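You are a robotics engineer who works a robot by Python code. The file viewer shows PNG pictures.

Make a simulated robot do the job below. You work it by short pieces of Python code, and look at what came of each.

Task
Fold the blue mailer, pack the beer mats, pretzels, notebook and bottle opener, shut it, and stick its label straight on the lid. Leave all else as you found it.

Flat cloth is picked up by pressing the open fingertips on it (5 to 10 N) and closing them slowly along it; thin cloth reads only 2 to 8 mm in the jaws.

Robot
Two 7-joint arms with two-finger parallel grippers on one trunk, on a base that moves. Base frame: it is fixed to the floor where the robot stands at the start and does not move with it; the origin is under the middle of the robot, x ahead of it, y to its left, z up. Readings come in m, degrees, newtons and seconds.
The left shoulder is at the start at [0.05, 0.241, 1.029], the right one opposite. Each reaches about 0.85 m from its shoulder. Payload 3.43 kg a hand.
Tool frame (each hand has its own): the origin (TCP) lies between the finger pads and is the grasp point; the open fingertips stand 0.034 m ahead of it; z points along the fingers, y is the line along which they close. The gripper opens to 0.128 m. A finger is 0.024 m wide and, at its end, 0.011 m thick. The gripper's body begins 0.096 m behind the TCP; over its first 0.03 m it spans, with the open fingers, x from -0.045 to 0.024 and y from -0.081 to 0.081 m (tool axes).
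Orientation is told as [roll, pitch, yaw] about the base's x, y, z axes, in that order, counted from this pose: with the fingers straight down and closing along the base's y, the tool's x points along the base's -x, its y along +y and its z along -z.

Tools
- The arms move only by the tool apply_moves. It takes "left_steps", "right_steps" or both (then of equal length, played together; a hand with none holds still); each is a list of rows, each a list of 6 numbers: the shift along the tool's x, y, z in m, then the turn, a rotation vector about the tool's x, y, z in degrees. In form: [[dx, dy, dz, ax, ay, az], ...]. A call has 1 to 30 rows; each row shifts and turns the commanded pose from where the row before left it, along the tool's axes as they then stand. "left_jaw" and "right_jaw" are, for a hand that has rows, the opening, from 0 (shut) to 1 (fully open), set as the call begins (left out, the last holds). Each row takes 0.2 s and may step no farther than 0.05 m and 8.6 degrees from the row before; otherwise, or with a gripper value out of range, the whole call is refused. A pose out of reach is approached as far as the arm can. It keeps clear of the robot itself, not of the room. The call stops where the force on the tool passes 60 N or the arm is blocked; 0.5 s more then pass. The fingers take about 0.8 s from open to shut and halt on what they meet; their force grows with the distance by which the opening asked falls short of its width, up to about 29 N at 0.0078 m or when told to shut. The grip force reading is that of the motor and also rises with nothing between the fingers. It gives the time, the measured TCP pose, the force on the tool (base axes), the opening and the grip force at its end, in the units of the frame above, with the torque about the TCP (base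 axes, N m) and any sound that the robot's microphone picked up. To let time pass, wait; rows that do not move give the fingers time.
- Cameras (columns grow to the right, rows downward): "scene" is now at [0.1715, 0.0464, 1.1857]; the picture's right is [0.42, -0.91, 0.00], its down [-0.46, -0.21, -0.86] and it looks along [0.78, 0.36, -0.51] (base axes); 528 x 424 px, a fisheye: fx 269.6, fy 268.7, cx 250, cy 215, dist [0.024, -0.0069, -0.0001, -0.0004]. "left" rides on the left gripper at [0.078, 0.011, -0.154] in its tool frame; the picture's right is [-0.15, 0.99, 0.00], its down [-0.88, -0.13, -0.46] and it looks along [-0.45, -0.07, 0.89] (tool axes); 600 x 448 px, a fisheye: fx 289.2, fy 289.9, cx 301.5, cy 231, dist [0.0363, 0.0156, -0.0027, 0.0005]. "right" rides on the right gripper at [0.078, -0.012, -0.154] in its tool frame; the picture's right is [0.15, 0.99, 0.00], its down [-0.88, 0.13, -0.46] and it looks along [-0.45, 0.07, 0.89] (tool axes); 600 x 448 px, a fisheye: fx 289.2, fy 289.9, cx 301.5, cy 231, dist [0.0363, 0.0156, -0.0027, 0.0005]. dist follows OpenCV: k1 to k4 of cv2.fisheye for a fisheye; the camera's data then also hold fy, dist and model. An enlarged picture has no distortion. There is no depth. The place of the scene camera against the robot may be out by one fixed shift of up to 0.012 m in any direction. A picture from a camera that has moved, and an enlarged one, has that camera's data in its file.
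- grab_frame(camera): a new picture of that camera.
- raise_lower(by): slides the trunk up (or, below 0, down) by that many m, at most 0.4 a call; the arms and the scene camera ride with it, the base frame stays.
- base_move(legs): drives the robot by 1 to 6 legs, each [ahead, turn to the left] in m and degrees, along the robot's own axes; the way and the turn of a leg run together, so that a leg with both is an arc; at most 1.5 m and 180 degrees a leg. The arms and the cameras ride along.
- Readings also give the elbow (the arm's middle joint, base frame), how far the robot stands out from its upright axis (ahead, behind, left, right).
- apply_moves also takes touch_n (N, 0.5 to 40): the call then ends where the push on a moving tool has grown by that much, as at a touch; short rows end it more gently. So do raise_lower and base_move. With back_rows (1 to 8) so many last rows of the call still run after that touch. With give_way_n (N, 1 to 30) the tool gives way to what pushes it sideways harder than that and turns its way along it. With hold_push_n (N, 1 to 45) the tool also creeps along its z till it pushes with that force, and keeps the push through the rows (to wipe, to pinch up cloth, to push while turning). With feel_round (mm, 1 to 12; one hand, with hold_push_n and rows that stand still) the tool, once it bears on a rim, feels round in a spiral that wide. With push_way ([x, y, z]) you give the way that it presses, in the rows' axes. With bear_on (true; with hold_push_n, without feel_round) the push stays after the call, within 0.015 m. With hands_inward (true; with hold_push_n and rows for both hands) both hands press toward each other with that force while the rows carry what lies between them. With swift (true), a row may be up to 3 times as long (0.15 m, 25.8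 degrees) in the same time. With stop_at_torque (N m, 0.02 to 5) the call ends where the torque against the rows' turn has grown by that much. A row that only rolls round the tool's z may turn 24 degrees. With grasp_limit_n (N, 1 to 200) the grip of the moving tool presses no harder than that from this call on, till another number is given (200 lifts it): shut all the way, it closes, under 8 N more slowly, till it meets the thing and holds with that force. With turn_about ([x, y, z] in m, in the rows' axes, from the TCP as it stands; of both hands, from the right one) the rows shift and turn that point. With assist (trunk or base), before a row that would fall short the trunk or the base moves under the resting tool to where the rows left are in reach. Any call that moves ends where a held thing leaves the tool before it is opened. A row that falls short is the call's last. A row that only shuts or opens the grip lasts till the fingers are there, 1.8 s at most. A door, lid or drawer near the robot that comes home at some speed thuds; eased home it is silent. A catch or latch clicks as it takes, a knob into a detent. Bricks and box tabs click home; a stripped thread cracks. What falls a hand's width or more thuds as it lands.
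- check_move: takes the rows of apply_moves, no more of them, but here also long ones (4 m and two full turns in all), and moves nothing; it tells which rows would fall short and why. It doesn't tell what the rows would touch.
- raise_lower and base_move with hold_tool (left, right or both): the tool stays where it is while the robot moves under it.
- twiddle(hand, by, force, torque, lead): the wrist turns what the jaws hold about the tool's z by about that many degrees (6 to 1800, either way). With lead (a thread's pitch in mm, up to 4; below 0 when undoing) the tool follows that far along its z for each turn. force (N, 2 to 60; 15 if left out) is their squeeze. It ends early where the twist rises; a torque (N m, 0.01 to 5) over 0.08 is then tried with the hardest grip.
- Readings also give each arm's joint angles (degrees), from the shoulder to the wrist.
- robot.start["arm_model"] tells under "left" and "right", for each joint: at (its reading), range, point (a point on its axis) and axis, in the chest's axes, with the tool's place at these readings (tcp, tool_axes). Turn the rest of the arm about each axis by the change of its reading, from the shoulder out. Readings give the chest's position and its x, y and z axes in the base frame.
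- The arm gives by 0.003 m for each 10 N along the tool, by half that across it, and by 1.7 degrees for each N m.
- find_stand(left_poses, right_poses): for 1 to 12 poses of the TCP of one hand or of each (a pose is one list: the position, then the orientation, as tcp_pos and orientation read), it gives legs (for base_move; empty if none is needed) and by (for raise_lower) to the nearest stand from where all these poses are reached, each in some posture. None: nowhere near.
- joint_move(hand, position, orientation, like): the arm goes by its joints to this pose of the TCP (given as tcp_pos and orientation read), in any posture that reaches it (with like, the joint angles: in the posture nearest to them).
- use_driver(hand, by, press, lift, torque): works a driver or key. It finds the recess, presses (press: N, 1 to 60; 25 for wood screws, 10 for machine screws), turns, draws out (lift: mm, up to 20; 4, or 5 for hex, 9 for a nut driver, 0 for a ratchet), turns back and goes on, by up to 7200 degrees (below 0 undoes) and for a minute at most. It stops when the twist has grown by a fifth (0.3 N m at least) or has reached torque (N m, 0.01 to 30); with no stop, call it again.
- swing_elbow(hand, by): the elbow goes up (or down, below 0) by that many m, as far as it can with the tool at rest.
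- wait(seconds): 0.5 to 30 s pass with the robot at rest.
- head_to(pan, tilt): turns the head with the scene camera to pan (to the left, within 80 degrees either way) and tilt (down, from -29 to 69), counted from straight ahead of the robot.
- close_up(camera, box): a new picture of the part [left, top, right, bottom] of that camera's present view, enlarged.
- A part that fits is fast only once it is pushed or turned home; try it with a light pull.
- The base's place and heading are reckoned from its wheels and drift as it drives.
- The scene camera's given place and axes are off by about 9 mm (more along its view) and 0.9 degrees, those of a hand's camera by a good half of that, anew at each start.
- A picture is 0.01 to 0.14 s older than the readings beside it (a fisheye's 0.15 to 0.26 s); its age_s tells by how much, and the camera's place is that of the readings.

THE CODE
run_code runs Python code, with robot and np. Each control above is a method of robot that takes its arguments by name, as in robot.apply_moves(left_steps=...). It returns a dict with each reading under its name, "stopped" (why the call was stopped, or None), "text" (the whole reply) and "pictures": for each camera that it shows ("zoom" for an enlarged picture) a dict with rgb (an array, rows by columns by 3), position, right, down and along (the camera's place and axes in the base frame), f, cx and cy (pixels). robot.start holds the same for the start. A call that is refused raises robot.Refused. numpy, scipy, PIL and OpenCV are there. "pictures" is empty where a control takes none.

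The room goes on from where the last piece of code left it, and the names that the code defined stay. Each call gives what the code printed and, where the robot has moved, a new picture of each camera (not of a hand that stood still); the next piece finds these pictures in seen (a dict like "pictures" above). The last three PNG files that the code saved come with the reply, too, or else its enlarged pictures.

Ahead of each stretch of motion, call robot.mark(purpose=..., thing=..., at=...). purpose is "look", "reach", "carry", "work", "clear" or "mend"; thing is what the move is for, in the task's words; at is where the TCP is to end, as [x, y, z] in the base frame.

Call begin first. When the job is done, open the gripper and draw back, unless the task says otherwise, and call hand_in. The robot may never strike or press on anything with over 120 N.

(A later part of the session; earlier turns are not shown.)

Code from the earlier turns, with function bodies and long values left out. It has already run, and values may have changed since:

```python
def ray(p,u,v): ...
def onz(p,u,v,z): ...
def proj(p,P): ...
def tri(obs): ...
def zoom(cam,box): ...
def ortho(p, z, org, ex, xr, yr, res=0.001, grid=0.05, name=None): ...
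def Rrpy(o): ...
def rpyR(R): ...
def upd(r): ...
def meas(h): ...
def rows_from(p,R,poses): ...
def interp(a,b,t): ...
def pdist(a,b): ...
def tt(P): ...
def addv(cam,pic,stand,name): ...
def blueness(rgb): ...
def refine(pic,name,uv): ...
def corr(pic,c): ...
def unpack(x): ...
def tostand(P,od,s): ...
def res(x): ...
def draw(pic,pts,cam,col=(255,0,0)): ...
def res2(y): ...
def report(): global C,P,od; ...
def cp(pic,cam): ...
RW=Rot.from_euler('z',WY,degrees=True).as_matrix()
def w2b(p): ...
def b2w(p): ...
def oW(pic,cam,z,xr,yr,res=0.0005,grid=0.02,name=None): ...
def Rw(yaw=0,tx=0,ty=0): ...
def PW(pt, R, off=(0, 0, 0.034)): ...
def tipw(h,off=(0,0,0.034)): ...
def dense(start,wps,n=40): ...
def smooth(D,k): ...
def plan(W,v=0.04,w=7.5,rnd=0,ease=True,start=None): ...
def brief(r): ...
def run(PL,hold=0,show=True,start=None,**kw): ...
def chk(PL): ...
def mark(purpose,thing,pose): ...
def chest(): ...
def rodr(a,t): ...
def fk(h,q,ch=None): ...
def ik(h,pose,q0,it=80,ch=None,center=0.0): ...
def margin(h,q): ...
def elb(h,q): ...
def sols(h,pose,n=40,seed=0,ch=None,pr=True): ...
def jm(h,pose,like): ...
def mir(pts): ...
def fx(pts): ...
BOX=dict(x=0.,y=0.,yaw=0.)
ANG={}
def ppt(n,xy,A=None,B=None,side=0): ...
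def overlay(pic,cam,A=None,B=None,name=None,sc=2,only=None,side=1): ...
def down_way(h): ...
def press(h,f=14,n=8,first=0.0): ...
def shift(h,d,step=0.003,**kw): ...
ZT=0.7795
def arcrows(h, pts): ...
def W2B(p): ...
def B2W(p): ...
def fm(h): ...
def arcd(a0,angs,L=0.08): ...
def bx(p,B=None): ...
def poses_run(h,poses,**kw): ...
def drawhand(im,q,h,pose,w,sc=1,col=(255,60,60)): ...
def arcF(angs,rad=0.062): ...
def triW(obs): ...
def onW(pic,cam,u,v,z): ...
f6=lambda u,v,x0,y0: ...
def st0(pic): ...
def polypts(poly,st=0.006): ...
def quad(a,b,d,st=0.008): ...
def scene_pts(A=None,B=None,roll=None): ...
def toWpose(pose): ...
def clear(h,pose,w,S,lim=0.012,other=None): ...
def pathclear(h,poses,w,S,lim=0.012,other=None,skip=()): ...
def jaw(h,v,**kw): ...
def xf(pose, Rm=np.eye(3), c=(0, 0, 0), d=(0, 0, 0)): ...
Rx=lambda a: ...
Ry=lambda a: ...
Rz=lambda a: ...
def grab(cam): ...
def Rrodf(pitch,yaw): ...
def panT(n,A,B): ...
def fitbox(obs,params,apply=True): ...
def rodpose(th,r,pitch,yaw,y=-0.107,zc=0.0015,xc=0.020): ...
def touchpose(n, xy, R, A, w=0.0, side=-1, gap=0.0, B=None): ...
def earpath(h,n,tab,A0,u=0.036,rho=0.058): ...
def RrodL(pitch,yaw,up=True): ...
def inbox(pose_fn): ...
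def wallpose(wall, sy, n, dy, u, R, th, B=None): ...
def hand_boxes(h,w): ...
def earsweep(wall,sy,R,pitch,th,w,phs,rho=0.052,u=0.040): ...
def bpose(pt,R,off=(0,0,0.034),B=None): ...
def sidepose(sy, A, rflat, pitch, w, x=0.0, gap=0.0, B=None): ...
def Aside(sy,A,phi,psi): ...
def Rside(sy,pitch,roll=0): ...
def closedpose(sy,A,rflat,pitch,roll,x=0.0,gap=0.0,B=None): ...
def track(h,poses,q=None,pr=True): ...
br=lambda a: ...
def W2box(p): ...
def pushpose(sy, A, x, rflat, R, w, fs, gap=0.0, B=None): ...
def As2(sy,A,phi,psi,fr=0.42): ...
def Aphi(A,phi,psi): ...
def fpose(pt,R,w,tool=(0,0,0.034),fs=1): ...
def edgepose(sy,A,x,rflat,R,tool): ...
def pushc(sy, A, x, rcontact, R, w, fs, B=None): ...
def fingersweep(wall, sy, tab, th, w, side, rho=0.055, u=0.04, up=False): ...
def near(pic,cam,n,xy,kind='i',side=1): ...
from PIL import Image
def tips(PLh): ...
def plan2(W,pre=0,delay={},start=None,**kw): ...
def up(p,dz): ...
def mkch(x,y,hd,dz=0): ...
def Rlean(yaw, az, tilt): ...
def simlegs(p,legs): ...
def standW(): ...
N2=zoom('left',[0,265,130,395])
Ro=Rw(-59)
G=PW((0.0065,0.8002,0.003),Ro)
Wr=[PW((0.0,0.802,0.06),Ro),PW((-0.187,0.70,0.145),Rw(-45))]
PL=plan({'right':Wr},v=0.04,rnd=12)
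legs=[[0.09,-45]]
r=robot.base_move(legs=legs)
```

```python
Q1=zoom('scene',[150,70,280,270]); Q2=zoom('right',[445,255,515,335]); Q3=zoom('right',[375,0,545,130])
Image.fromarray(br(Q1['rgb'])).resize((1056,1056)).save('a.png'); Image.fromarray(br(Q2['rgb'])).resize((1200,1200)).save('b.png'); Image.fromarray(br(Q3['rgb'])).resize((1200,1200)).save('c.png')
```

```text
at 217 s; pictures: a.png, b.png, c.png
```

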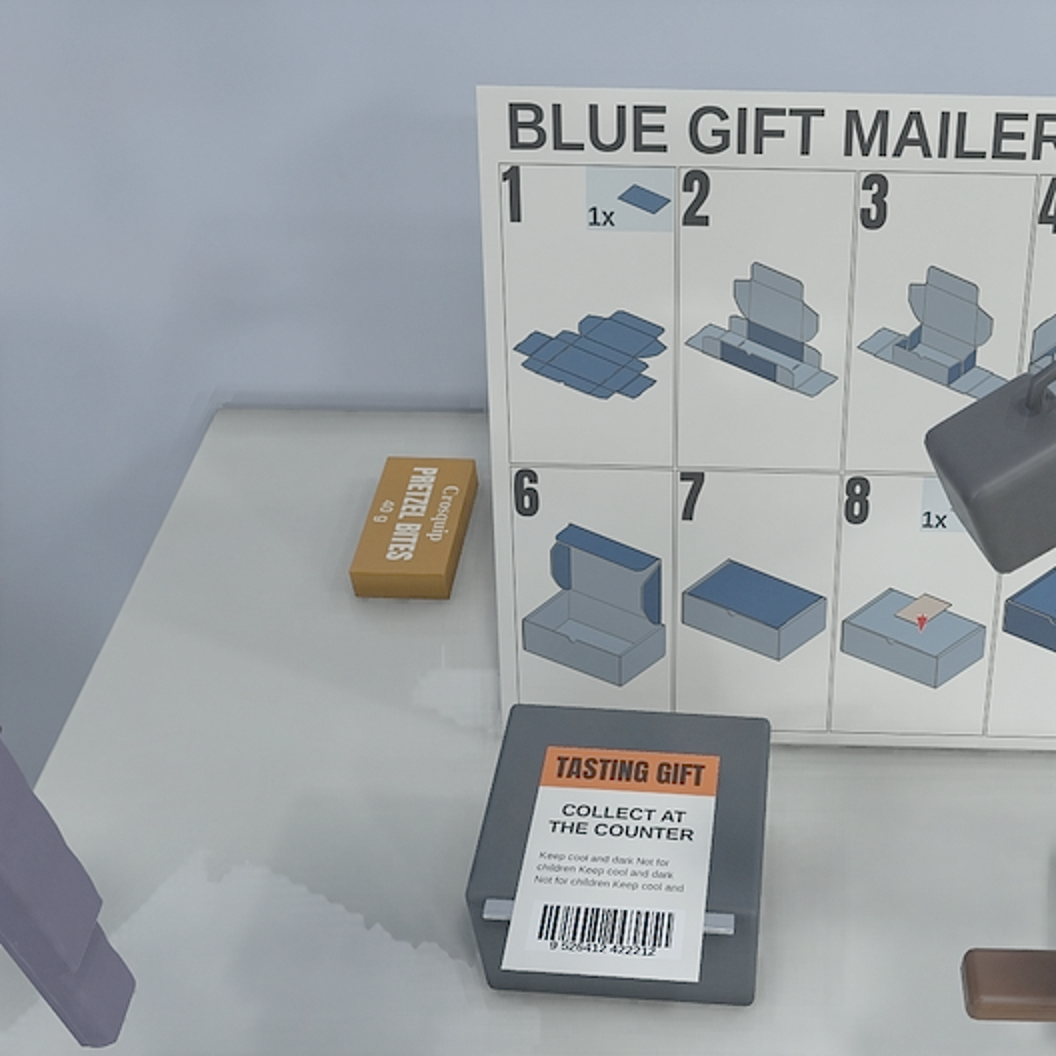

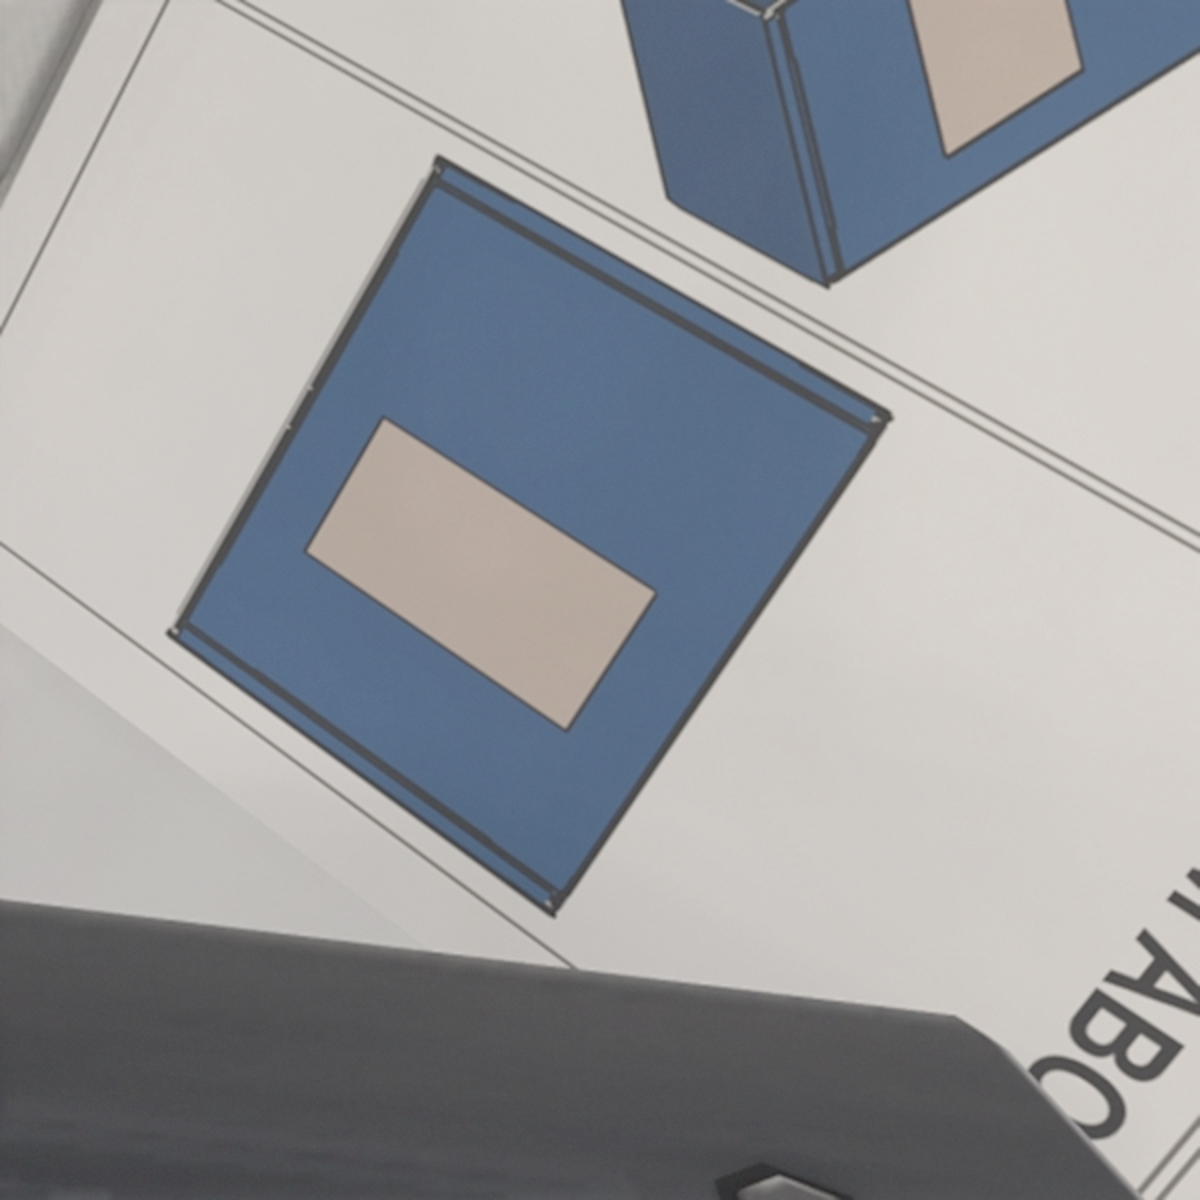

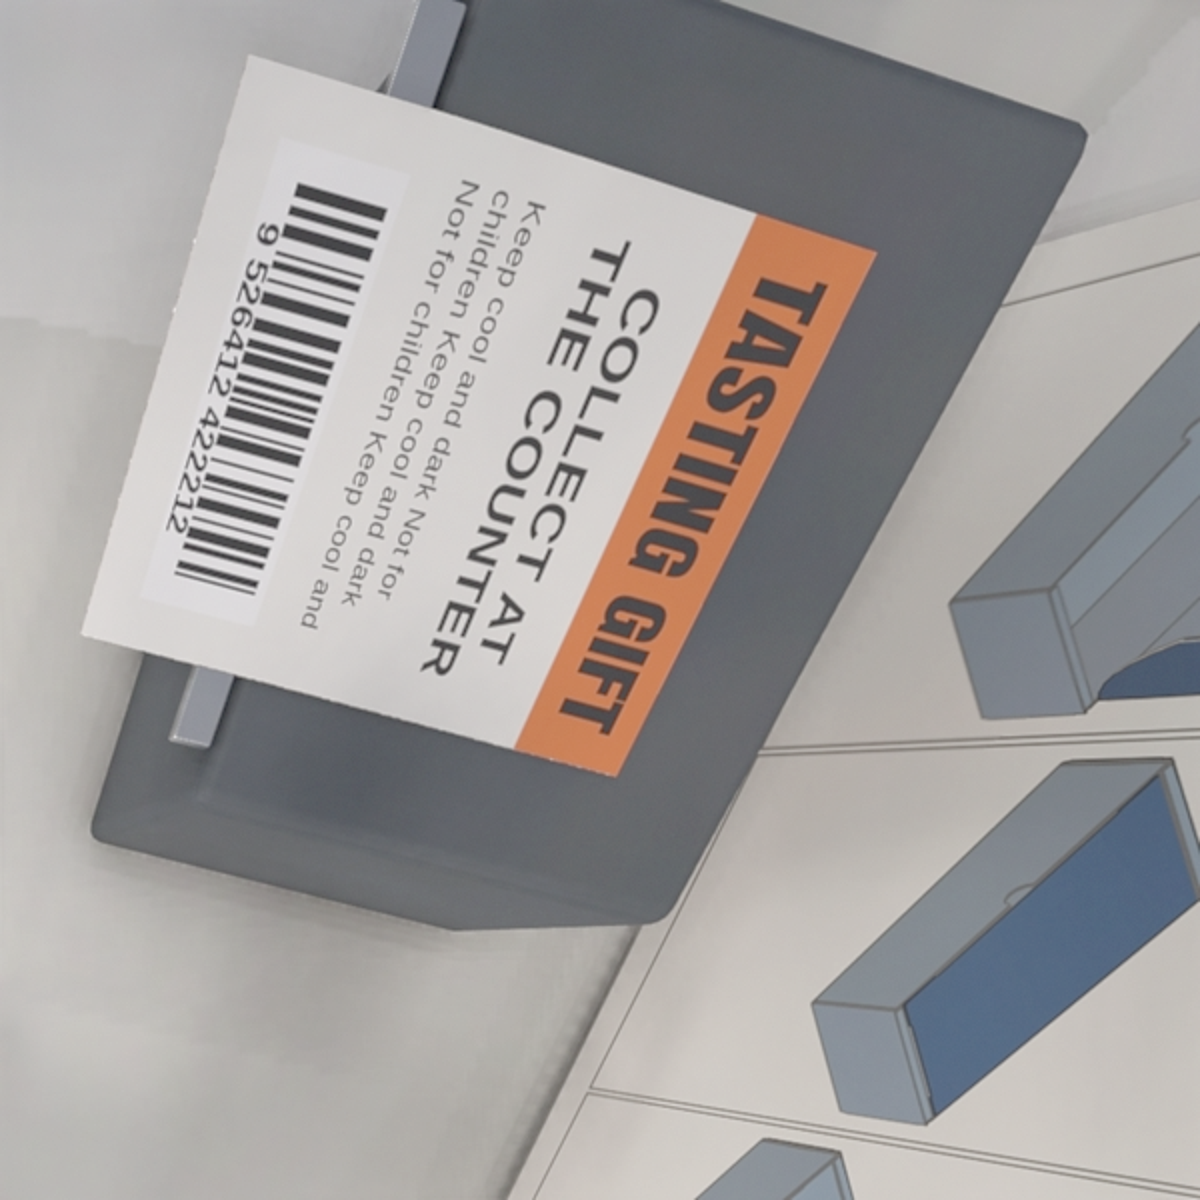

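```python
import cv2
for nm,a,b in [('NL',(501,969),(249,55)),('NR',(699,982),(81,634)),('FL',(545,745),(877,253)),('FR',(720,756),(617,778))]:
    print(nm,triW([(Q1,'scene',a[0]/2,a[1]/2),(Q3,'right',b[0]/2,b[1]/2)]),onW(Q3,'right',b[0]/2,b[1]/2,0.071),onW(Q1,'scene',a[0]/2,a[1]/2,0.071))
print('pretz',[onW(Q1,'scene',u/2,v/2,0.019) for u,v in [(350,572),(446,573),(475,459),(387,457)]],[onW(Q1,'scene',u/2,v/2,0.0) for u,v in [(355,597),(449,599)]])
print('card top-left',[onW(Q1,'scene',476/2,86/2,z) for z in (0.255,0.264,0.27)], onW(Q1,'scene',502/2,745/2,0.0))
Hh=cv2.getPerspectiveTransform(np.float32([(437,157),(892,415),(553,916),(167,632)]),np.float32([(-0.088,0.134),(0.088,0.134),(0.088,-0.134),(-0.088,-0.134)]))
lab=cv2.perspectiveTransform(np.float32([[(384,417),(657,593),(567,732),(305,551)]]),Hh)[0]; print(lab,lab.mean(0))
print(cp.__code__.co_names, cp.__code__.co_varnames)
```

```text
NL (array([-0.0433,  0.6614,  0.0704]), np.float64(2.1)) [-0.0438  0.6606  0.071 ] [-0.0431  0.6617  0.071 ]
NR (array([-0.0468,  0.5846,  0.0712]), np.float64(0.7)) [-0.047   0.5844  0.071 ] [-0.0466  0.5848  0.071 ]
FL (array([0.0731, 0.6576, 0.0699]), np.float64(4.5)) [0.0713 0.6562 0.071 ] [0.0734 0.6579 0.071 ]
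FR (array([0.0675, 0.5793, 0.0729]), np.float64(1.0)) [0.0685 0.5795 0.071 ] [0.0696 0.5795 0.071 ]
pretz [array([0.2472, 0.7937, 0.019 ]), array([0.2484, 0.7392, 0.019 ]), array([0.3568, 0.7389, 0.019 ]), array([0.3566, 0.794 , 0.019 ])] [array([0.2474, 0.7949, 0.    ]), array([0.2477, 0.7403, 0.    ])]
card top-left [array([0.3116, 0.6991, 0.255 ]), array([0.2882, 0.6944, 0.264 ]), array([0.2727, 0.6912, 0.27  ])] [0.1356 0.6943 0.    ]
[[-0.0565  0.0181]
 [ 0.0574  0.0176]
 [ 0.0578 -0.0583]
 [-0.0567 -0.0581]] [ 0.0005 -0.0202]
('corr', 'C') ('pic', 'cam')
at 217 s; pictures: none, as the robot has not moved
```

```python
def grid(xr,yr,zr,s=0.006):
    return np.array([(x,y,z) for x in np.arange(xr[0],xr[1]+1e-6,s) for y in np.arange(yr[0],yr[1]+1e-6,s) for z in np.arange(zr[0],zr[1]+1e-6,s)])
card=np.array([(0.135+0.153*t,y,0.264*t) for t in np.linspace(0,1,60) for y in np.arange(0.696,0.27,-0.008)]+[(x,0.696,0.004) for x in np.arange(0.135,0.33,0.005)])
S2={'card':card,'disp':grid((-0.045,0.10),(0.56,0.685),(0.072,0.072)),'wall':grid((0.42,0.42),(0.3,1.1),(0,0.5),0.02)}
for yaw,az,tilt in [(0,180,30),(-10,170,30),(-15,165,30),(-20,160,30),(-10,155,30),(0,165,30)]:
    P=PW((0.298,0.768,0.007),Rlean(yaw,az,tilt))
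    print(yaw,az,tilt,clear('left',P,0.085,S2,lim=0.04), np.round((RW.T@P[1])[:,1],2))
P=PW((0.298,0.768,0.007),Rlean(-15,165,30)); sols('left',P,n=8)
```

```text
0 180 30 {'card': (-0.01, 'body'), 'table': (0.001, 'tip+')} [ 0.  1. -0.]
-10 170 30 {'card': (0.0015, 'body'), 'table': (0.001, 'tip+')} [ 0.17  0.98 -0.  ]
-15 165 30 {'card': (0.0072, 'body'), 'table': (0.001, 'tip+')} [ 0.26  0.97 -0.  ]
-20 160 30 {'card': (0.013, 'body'), 'table': (0.001, 'tip+')} [ 0.34  0.94 -0.  ]
-10 155 30 {'card': (0.0217, 'body'), 'table': (-0.0057, 'tip+')} [ 0.21  0.97 -0.13]
0 165 30 {'card': (0.0077, 'body'), 'table': (-0.0057, 'tip+')} [ 0.03  0.99 -0.13]
left [ 74. -18.  81.  35. -60. -55. -40.] margin 5 elbow [-0.12  0.74  0.3 ]
left [  61.    6.  -24.   35. -152.   63.  172.] margin 0 elbow [-0.13  0.84  0.25]
at 217 s; pictures: none, as the robot has not moved
```

```python
Rq=Rlean(-18,162,38)
Gp=PW((0.296,0.768,0.009),Rq)
ax=RW.T@Rq[:,2]
Hp=PW(np.array((0.296,0.768,0.009))-0.055*ax+np.array([0,0.004,0.012]),Rq)
PL=plan({'left':[Hp]},v=0.04,w=7)
chk(PL); track('left',PL['left'][::3]+[Hp,Gp]); pathclear('left',PL['left']+[interp(Hp,Gp,.5),Gp],0.095,S2,lim=0.04); print(tips(PL['left']))
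```

```text
11 rows: every row is in reach
[ 79.  64. -72. 126.  89. -98.  60.] 0.0 [-0.26  1.08  0.36]
[ 76.  56. -74. 113.  76. -87.  48.] 0.0 [-0.23  1.06  0.34]
[ 73.  48. -75.  96.  66. -73.  36.] 0.0 [-0.2   1.03  0.32]
[ 70.  37. -74.  73.  62. -54.  21.] 0.0 [-0.17  0.98  0.3 ]
[ 70.  34. -74.  69.  63. -51.  17.] 0.0 [-0.16  0.97  0.29]
[ 68.  24. -75.  50.  65. -44.   8.] 0.0 [-0.14  0.92  0.27]
left clearance: {'card': (0.0135, 'body', 12), 'table': (0.0016, 'tip+', 12)}
[[-0.089, 0.836, 0.137], [-0.052, 0.83, 0.129], [-0.015, 0.825, 0.121], [0.023, 0.82, 0.113], [0.06, 0.814, 0.105], [0.097, 0.808, 0.097], [0.134, 0.803, 0.09], [0.172, 0.797, 0.082], [0.209, 0.791, 0.075], [0.245, 0.785, 0.068], [0.264, 0.782, 0.064]]
at 217 s; pictures: scene
```

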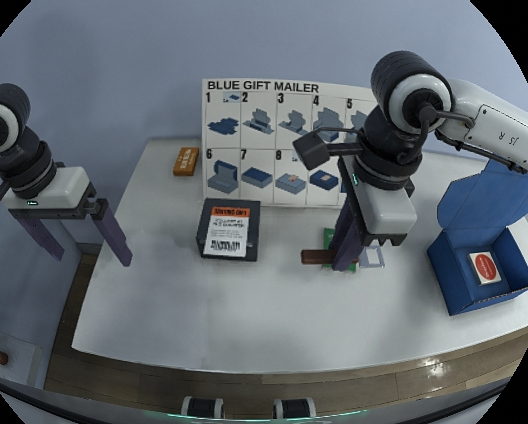

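```python
mark('reach','pretzels',Hp)
r=run(PL,left_jaw=0.76)
```

```text
t=220.1 stopped=None
 left tip [0.2646 0.783  0.0639] z-axis [ 0.58 -0.19 -0.79] F [0.6 0.1 0. ] w 0.0970 grip 0.2 q [70.0, 34.4, -74.4, 68.3, 63.3, -50.7, 16.6]
 right tip [-0.0912  0.4413  0.1463] z-axis [ 0.  0. -1.] F [ 0.1  0.1 -0.3] w 0.0209 grip 29.0 q [94.4, 40.2, -87.5, 121.9, -84.4, 92.7, -7.7]
  | left joints allow a turn about the tool's z of: [190.0, -210.0]
at 220 s; pictures: scene, left
```

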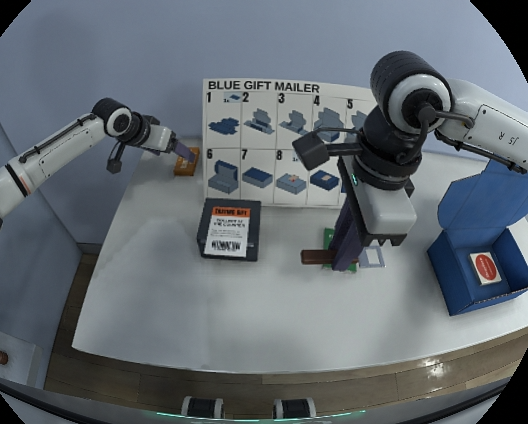

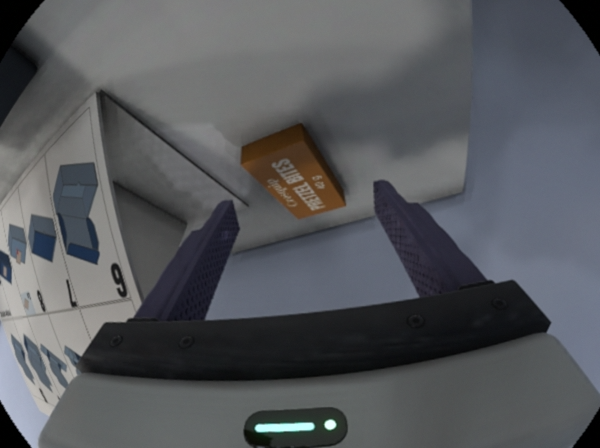

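```python
lf=seen['left']
c=np.array([onW(lf,'left',u,v,0.019) for u,v in [(242,164),(305,139),(345,205),(299,219)]]); print(c,c.mean(0)); print(onW(lf,'left',101,91,0))
cc=c.mean(0)
Gp=PW((cc[0]-0.002,cc[1]+0.004,0.0105),Rq)
print(clear('left',Gp,0.097,S2,lim=0.04))
mark('reach','pretzels',Gp)
r=run(plan({'left':[Gp]},v=0.012),touch_n=5)
```

```text
[[0.2472 0.742  0.019 ]
 [0.2467 0.796  0.019 ]
 [0.3547 0.793  0.019 ]
 [0.3566 0.7404 0.019 ]] [0.3013 0.7678 0.019 ]
[0.1415 0.6931 0.    ]
{'card': (0.0177, 'body'), 'table': (0.0031, 'tip+')}
t=223.6 stopped=None
 left tip [0.2995 0.7709 0.0106] z-axis [ 0.58 -0.19 -0.79] F [-0.7  0.2  0.5] w 0.0970 grip 0.0 q [67.7, 23.1, -73.7, 48.3, 65.6, -44.0, 6.9]
 right tip [-0.0912  0.4413  0.1463] z-axis [ 0.  0. -1.] F [ 0.8  0.4 -1.4] w 0.0209 grip 28.5 q [94.4, 40.2, -87.5, 121.9, -84.4, 92.7, -7.7]
  | left joints allow a turn about the tool's z of: [180.0, -210.0]
at 224 s; pictures: scene, left
```

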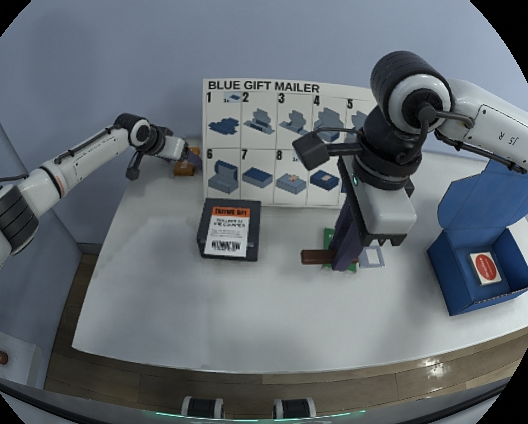

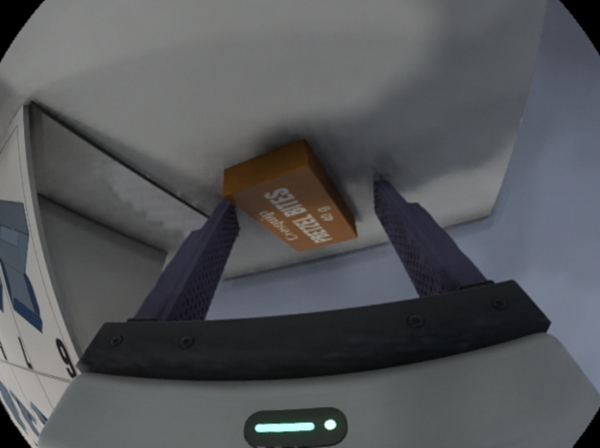

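```python
Gp2=up(Gp,-0.001)
mark('reach','pretzels',Gp2)
r=run({'left':[Gp2]*4},left_jaw=0.0,grasp_limit_n=18)
```

```text
t=224.8 stopped=None
 left tip [0.2979 0.7708 0.0096] z-axis [ 0.58 -0.19 -0.79] F [ 0.2 -0.2  0.6] w 0.0670 grip 0.1 q [67.5, 23.3, -73.6, 48.4, 65.6, -43.8, 6.8]
 right tip [-0.0912  0.4413  0.1463] z-axis [ 0.  0. -1.] F [ 0.1 -0.5 -1.1] w 0.0209 grip 29.1 q [94.4, 40.2, -87.5, 121.9, -84.5, 92.7, -7.7]
  | left joints allow a turn about the tool's z of: [180.0, -210.0]
at 225 s; pictures: scene, left
```

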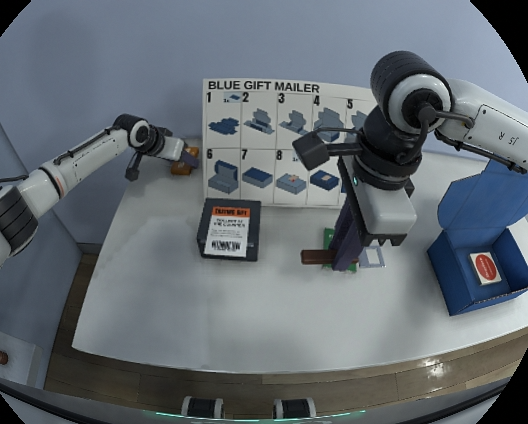

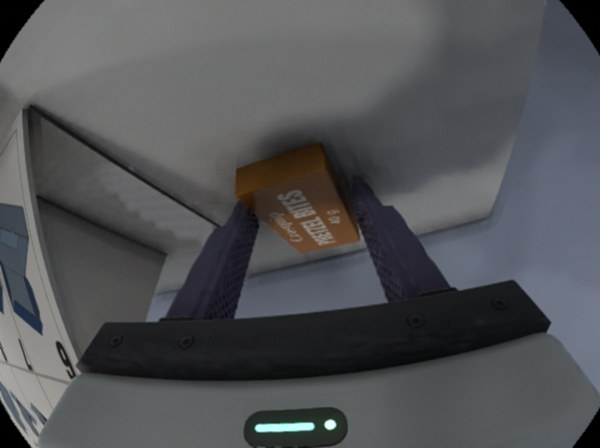

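```python
r=robot.apply_moves(left_steps=[[0]*6]*3,left_jaw=0.0,grasp_limit_n=200); upd(r); brief(r)
```

```text
t=225.9 stopped=None
 left tip [0.2979 0.7708 0.0098] z-axis [ 0.58 -0.19 -0.79] F [ 0.3 -0.8 -0.7] w 0.0531 grip 28.5 q [67.5, 23.3, -73.6, 48.5, 65.5, -43.8, 6.9]
 right tip [-0.0925  0.4407  0.1469] z-axis [ 0.  0. -1.] F [-0.1 -0.3  0.1] w 0.0209 grip 29.0 q [94.4, 40.2, -87.5, 121.9, -84.5, 92.7, -7.7]
  | left joints allow a turn about the tool's z of: [180.0, -210.0]
at 226 s; pictures: scene, left
```

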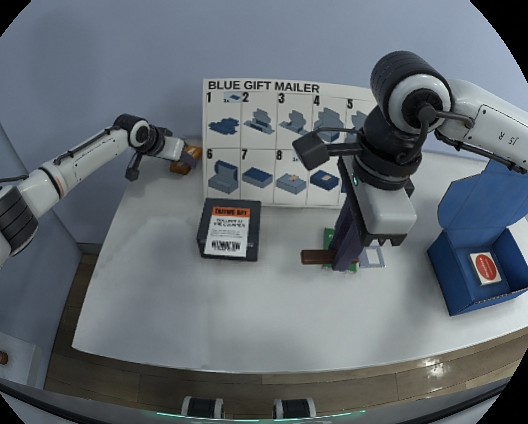

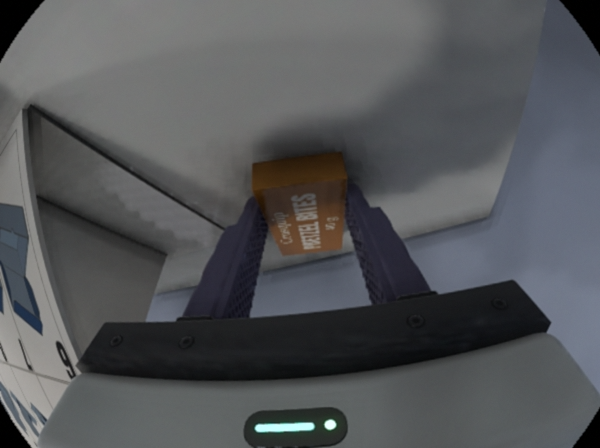

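```python
def pframe(n,xy,A,B):
    o=ppt(n,xy,A,B); ex=ppt(n,(xy[0]+1,xy[1]),A,B)-o; ey=ppt(n,(xy[0],xy[1]+1),A,B)-o
    return o,ex,ey,np.cross(ex,ey)
def flapgrip(sy,A,B,a=0.105,n=0.05,lam=35,cam='out',back=0.0,off=0.0):
    nm='dL' if sy>0 else 'dR'
    o,ea,ey,nz=pframe(nm,(0.167+a,sy*(0.121+n)),A,B); en=ey*sy
    l=np.radians(lam)
    z=-(np.cos(l)*ea+np.sin(l)*en); x=(-np.sin(l)*ea+np.cos(l)*en)*(1 if cam=='out' else -1); y=np.cross(z,x)
    return PW(o-back*z+off*nz,RW@np.stack([x,y,z],1))
def Aof(th=None,d=0,t=0,dR=None):
    A=dict(ANG); A['dL']=d; A['dR']=d if dR is None else dR; A['tuck']=t
    A['lid']=0 if th is None else 180-A['B']-th
    return A
Bn=dict(BOX); Bn['x']=-0.077; Bn['y']=0.01
print(ppt('lid',(0.336,0),Aof(45,90),Bn),ppt('dL',(0.304,0.1935),Aof(45,90),Bn),ppt('tuck',(0.412,0),Aof(45,90,90),Bn))
def trackch(h,poses,q,ch,pr=True):
    out=[]
    for P in poses:
        res=ik(h,P,np.array(q,float),ch=ch)
        q=res[0]; out.append(q)
        if pr: print('  ',np.round(q).astype(int),np.round(res[1],4) if len(res)>1 else '')
    return out
seq=[(None,0),(94,30),(90,60),(80,92),(65,92),(55,92),(45,92)]
for xs,dz in ((-0.60,0.0),(-0.64,0.0),(-0.62,0.06)):
    ch=mkch(xs,0.03,0,dz); print(xs,dz)
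    print(' left'); trackch('left',[flapgrip(1,Aof(th,d),Bn) for th,d in seq],[80,40,-75,90,90,-80,-10],ch)
    print(' right'); trackch('right',[flapgrip(-1,Aof(th,d),Bn,cam='in') for th,d in seq],[94,40,-87,90,-84,85,-8],ch)
print([ (j['range']) for j in robot.start['arm_model']['left']['joints']] if 'joints' in robot.start['arm_model']['left'] else robot.start['arm_model']['left'].keys())
```

```text
[-0.1041  0.0093  0.2012] [-0.1357  0.1296  0.1273] [-0.1578  0.008   0.1475]
-0.6 0.0
 left
   [ 85  25 -67  41 106 -93 -70] 0.0
   [ 81  44 -70  84  96 -73 -20] 0.0
   [ 83  47 -77 109  69 -70  35] 0.0
   [ 81  32 -83 120  39 -94  87] 0.0
   [ 75  32 -95 129  12 -99  98] 0.0
   [  70   30 -105  129   -7 -102  104] 0.0
   [  65   27 -114  124  -24 -106  110] 0.0
 right
   [ 90  20 -77  22 -67  97 -85] 0.0
   [ 87  47 -79  78 -74  71 -32] 0.0
   [  92   53  -87  107 -103   62   26] 0.0
   [  89   41  -91  123 -137   83   86] 0.0002
   [  92   40 -113  133 -164   86  108] 0.0
   [ 112   11 -147  133 -164   92  150] 0.0116
   [ 102    2 -147  128 -164  107  154] 0.038
-0.64 0.0
 left
   [ 89  14 -68  17 104 -96 -82] 0.013
   [ 82  37 -70  71  97 -74 -27] 0.0
   [ 84  42 -77  99  70 -68  29] 0.0
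   [ 82  30 -83 112  40 -89  82] 0.0
   [ 75  32 -93 122  14 -92  95] 0.0
   [  70   31 -102  123   -5  -95  102] 0.0
   [  65   29 -110  118  -23  -98  108] 0.0
 right
   [ 91  17 -76  17 -69  97 -87] 0.0308
   [ 87  39 -78  63 -74  74 -38] 0.0
   [  91   48  -87   97 -100   61   20] 0.0
   [  89   39  -91  114 -136   78   81] 0.0
   [  86   41 -104  125 -164   81  100] 0.0001
   [ 113   12 -147  126 -164   83  147] 0.013
   [ 104    4 -147  121 -164   99  152] 0.041
-0.62 0.06
 left
   [ 83  17 -69  23 105 -91 -82] 0.0001
   [ 76  41 -72  78  95 -67 -26] 0.0
   [ 77  45 -79 104  63 -64  33] 0.0001
   [ 71  31 -83 114  29 -89  84] 0.0
   [ 64  32 -94 121   2 -91  96] 0.0
   [  59   30 -102  119  -17  -93  103] 0.0
   [  54   28 -108  111  -33  -95  110] 0.0
 right
   [ 85  18 -77  18 -67  93 -90] 0.0138
   [ 81  43 -80  71 -75  66 -37] 0.0001
   [  85   51  -89  102 -108   55   25] 0.0
   [  79   40  -91  117 -147   79   84] 0.0
   [ 110   18 -146  124 -164   74  141] 0.0001
   [ 103    8 -147  122 -164   90  149] 0.0295
   [  94    1 -147  115 -164  103  153] 0.0579
dict_keys(['at', 'range', 'point', 'axis', 'slides', 'tcp', 'tool_axes', 'ax', 'pt'])
at 226 s; pictures: none, as the robot has not moved
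```

```python
pa=dict(seen['left']); pa.update({k:N2[k] for k in ('position','right','down','along')})
b=onW(pa,'left',508,66,0.045); print(b,[(z,proj(cp(pa,'left'),W2B((b[0],b[1],z))).round()) for z in (0.1,0.15,0.2,0.25)])
for lam,a in ((5,0.112),(10,0.112)):
    print(lam); trackch('right',[flapgrip(-1,Aof(th,d),Bn,cam='in',lam=lam,a=a) for th,d in seq],[94,40,-87,90,-84,85,-8],mkch(-0.585,0.01,0,0))
legs=[[-0.20,80],[-0.51,0],[0.125,-81]]
print(simlegs(standW(),legs))
Wl=[PW((0.27,0.785,0.07),Rq),PW((-0.04,0.775,0.16),Rlean(0,180,38))]
PL=plan({'left':Wl},v=0.04,rnd=12); chk(PL); track('left',PL['left'][::3]+PL['left'][-1:]); pathclear('left',PL['left'],0.053,S2,lim=0.04); print(tips(PL['left']))
```

```text
[-0.7043  1.0617  0.045 ] [(0.1, array([544.,  66.])), (0.15, array([588.,  67.])), (0.2, array([645.,  71.])), (0.25, array([719.,  81.]))]
5
   [ 97  14 -88  37 -82 100 -66] 0.0
   [ 98  22 -89  57 -82  96 -25] 0.0
   [ 99  28 -90  76 -84  91  17] 0.0
   [101  31 -93  96 -94  85  66] 0.0
   [ 100   37  -98  118 -114   80   85] 0.0001
   [  97   38 -104  129 -132   81   98] 0.0
   [  92   37 -111  135 -153   86  109] 0.0
10
   [ 96  16 -86  39 -80  98 -67] 0.0
   [ 97  27 -87  63 -81  92 -24] 0.0
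   [ 99  32 -90  83 -86  87  20] 0.0
   [101  33 -94 102 -99  83  71] 0.0
   [  99   38 -100  123 -121   80   90] 0.0001
   [  96   38 -106  132 -140   83  102] 0.0
   [  89   36 -114  136 -162   90  112] 0.0
[(np.float64(-0.593), np.float64(0.446), 80.9), (np.float64(-0.674), np.float64(-0.058), 80.9), (np.float64(-0.587), np.float64(0.017), -0.1)]
11 rows: left hand would fall short: row 11 (row 11: joint 4 at its end (1 is at the shoulder); short by 0.021 m and 1.0 degrees; the last pose is in reach with the trunk moved by -0.1 m; with assist the robot looks for a place from which the rows are in reach)
[ 68.  27. -74.  55.  64. -46.  10.] 0.0 [-0.14  0.94  0.28]
[ 69.  44. -74.  91.  55. -59.  35.] 0.0 [-0.19  1.02  0.3 ]
[ 68.  55. -73. 120.  47. -73.  58.] 0.0001 [-0.23  1.06  0.31]
[ 68.  59. -70. 144.  47. -92.  77.] 0.0021 [-0.25  1.07  0.32]
[  59.   54.  -58.  144.   47. -101.   74.] 0.0174 [-0.24  1.05  0.29]
left clearance: {'card': (0.0222, 'body', 0), 'table': (0.0195, 'tip-', 0)}
[[0.29, 0.775, 0.027], [0.271, 0.782, 0.059], [0.237, 0.783, 0.077], [0.201, 0.783, 0.09], [0.164, 0.782, 0.101], [0.127, 0.78, 0.112], [0.09, 0.779, 0.122], [0.053, 0.778, 0.133], [0.016, 0.777, 0.144], [-0.021, 0.776, 0.155], [-0.04, 0.775, 0.16]]
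at 226 s; pictures: scene
```

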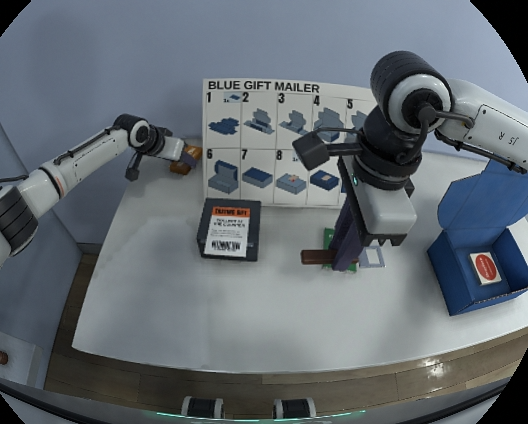

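```python
Wl=[PW((0.27,0.785,0.07),Rq),PW((0.035,0.765,0.175),Rlean(0,180,38))]
PL=plan({'left':Wl},v=0.04,rnd=12)
mark('carry','pretzels',Wl[-1])
r=run(PL)
assert r['left_gripper_width']>0.05 and r['stopped'] is None
robot.mark(purpose='carry',thing='pretzels and bottle opener',at=[float(v) for v in w2b((-0.09,0.22,ZT+0.2))])
r=robot.base_move(legs=legs); upd(r); brief(r); print(standW())
```

```text
t=229.0 stopped=None
 left tip [0.036  0.7629 0.1752] z-axis [ 0.61  0.   -0.79] F [ 0.6  0.5 -1.1] w 0.0529 grip 28.1 q [74.3, 52.1, -71.6, 132.5, 49.9, -91.0, 73.7]
 right tip [-0.0925  0.4407  0.1469] z-axis [ 0.  0. -1.] F [-0.   0.1 -0.3] w 0.0209 grip 29.1 q [94.1, 40.2, -87.7, 122.0, -84.8, 92.5, -7.7]
  | left joints allow a turn about the tool's z of: [260.0, -120.0]
t=239.0 stopped=None
 left tip [-0.0908  0.2073  0.1747] z-axis [ 0.62  0.   -0.78] F [ 0.   0.  -0.2] w 0.0529 grip 28.8 q [74.1, 52.3, -71.6, 132.9, 49.4, -91.0, 73.9]
 right tip [-0.2169 -0.1125  0.1462] z-axis [ 0.  0. -1.] F [ 0.  -0.1 -0.2] w 0.0209 grip 28.7 q [94.0, 40.2, -87.7, 122.0, -84.9, 92.5, -7.6]
(np.float64(-0.5802874428892896), np.float64(0.011934886668018802), 1.2800000000000011)
at 239 s; pictures: scene, right, left
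```

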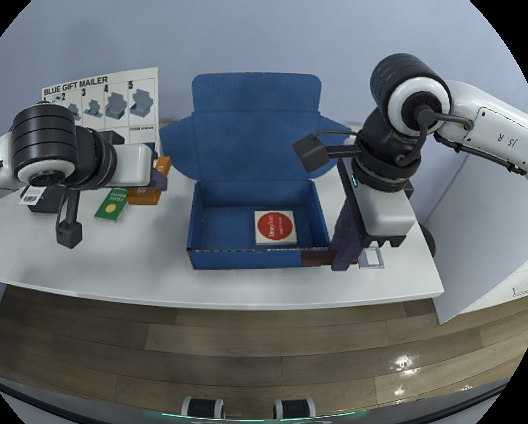

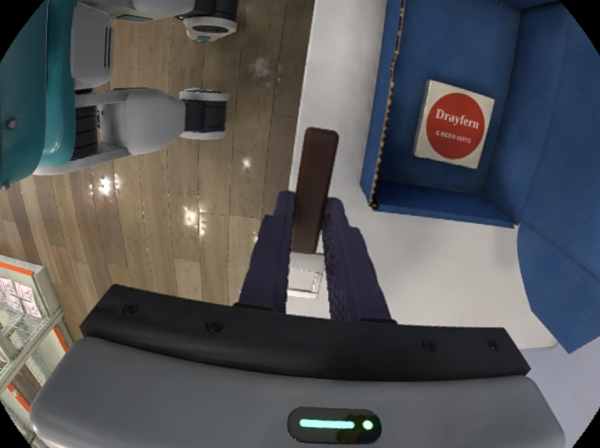

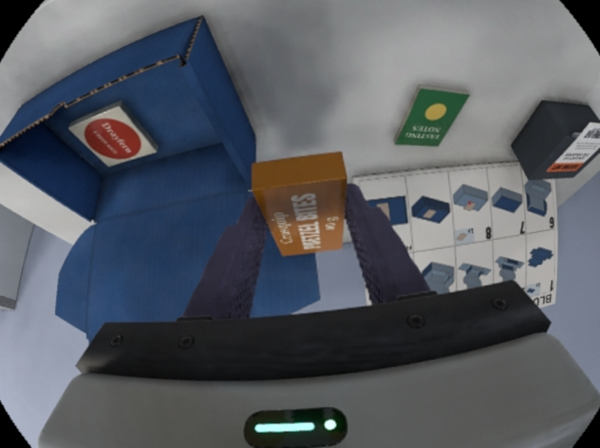

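```python
R1=zoom('scene',[150,65,360,275]); R2=zoom('left',[0,10,330,340]); R3=zoom('right',[350,0,600,360]); R4=zoom('left',[385,70,485,160])
Image.fromarray(br(R1['rgb'])).resize((1056,1056)).save('a.png'); Image.fromarray(br(R2['rgb'])).resize((1200,1200)).save('b.png'); Image.fromarray(br(R3['rgb'])).resize((1200,1200)).save('c.png')
```

```text
at 239 s; pictures: a.png, b.png, c.png
```

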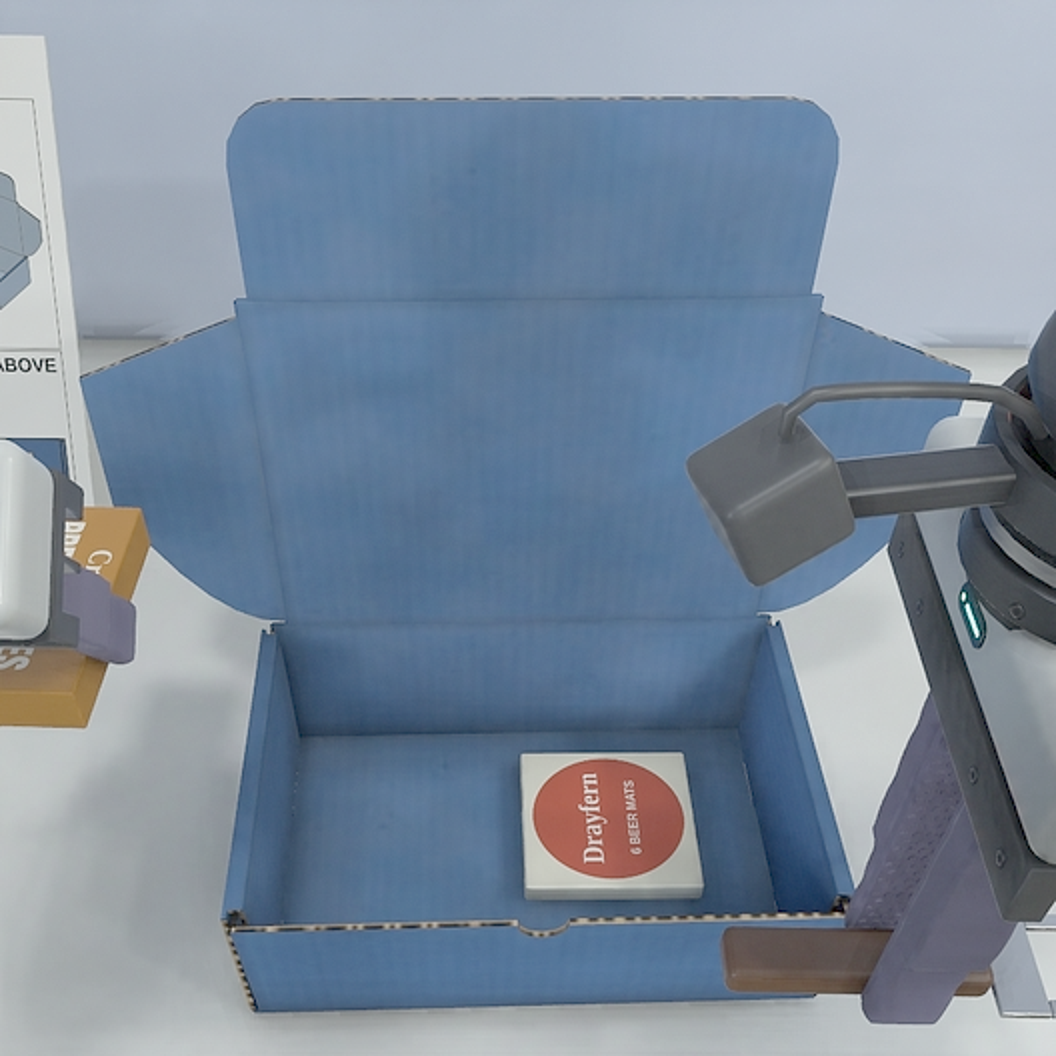

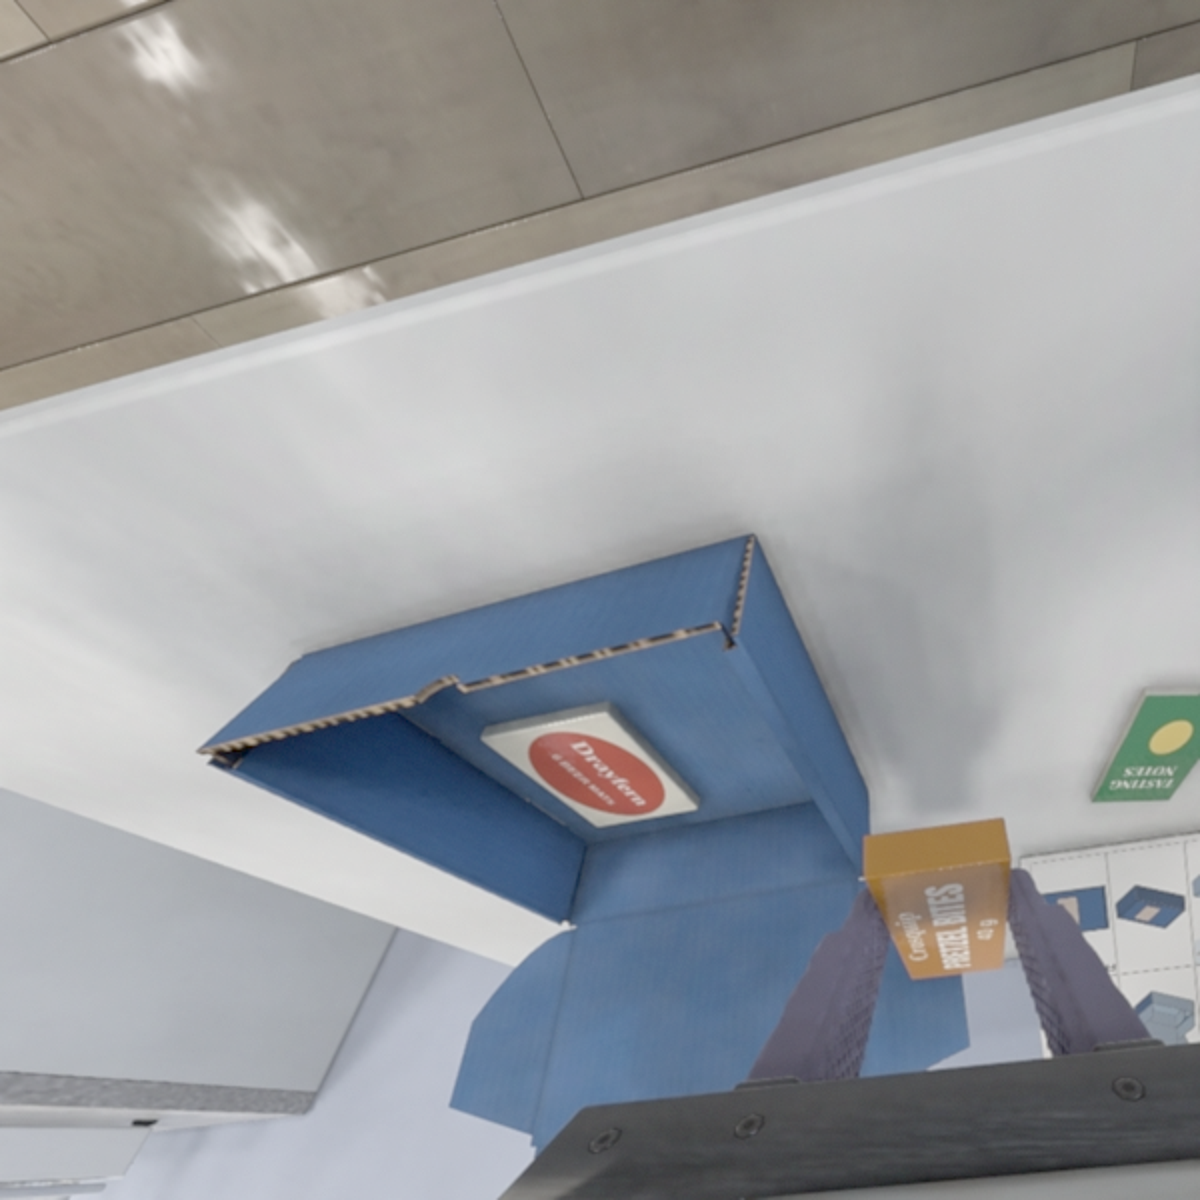

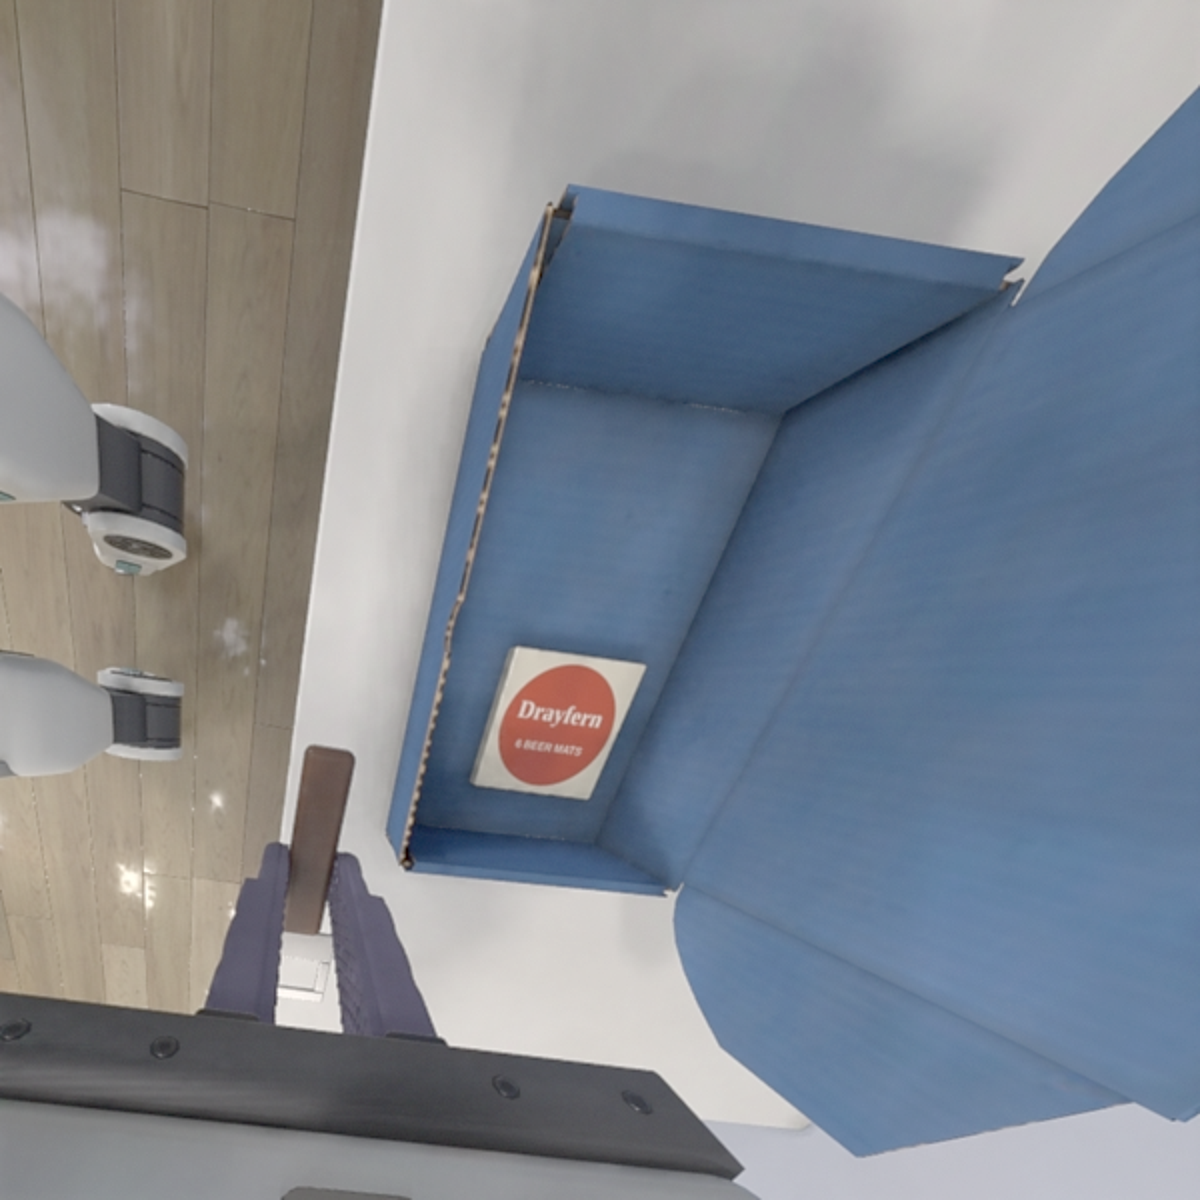

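```python
def o2(p,c,n,xy,u,v,s=0): return (p,c,n,xy,(u/2,v/2),s)
obs=[o2(R1,'scene','dL',(0.304,0.1935),81,379,1),o2(R1,'scene','dR',(0.304,-0.1935),971,374,1),
o2(R1,'scene','F',(-0.1662,0.1305),231,929),o2(R1,'scene','F',(-0.0865,0.1305),256,1010,-1),
o2(R2,'left','F',(-0.1662,0.1305),721,626),o2(R2,'left','F',(-0.1662,-0.1305),198,750),o2(R2,'left','dR',(0.304,-0.1935),449,1107,1),o2(R2,'left','F',(-0.0865,0.1305),750,535,-1),
o2(R3,'right','F',(-0.1662,0.1305),550,204),o2(R3,'right','dR',(0.304,-0.1935),858,1157,1),o2(R3,'right','F',(-0.1662,-0.1305),403,866)]
fitbox(obs,['x','y','yaw','F','B','lid'])
overlay(R1,'scene',name='a.png'); overlay(R3,'right',name='b.png')
print([W2box(onW(R1,'scene',u/2,v/2,0.016)) for u,v in [(521,754),(686,752),(703,886),(526,888)]])
Image.fromarray(br(R4['rgb'])).save('c.png')
```

```text
{'x': -0.0668, 'y': 0.0085, 'yaw': 3.4332, 'F': 84.7326, 'B': 81.6538, 'lid': 8.4674} res [ 0.7  2.1  0.7  0.7  1.   0.8  3.1  0.1 -3.   0.3 -1.   2.2 -0.  -0.5 -3.2  2.2  2.8 -5.2  1.7  0.8 -1.3 -0.8]
[array([0.0559, 0.0018, 0.016 ]), array([ 0.0551, -0.0887,  0.016 ]), array([-0.0332, -0.0849,  0.016 ]), array([-0.032 ,  0.0034,  0.016 ])]
at 239 s; pictures: a.png, b.png, c.png
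```

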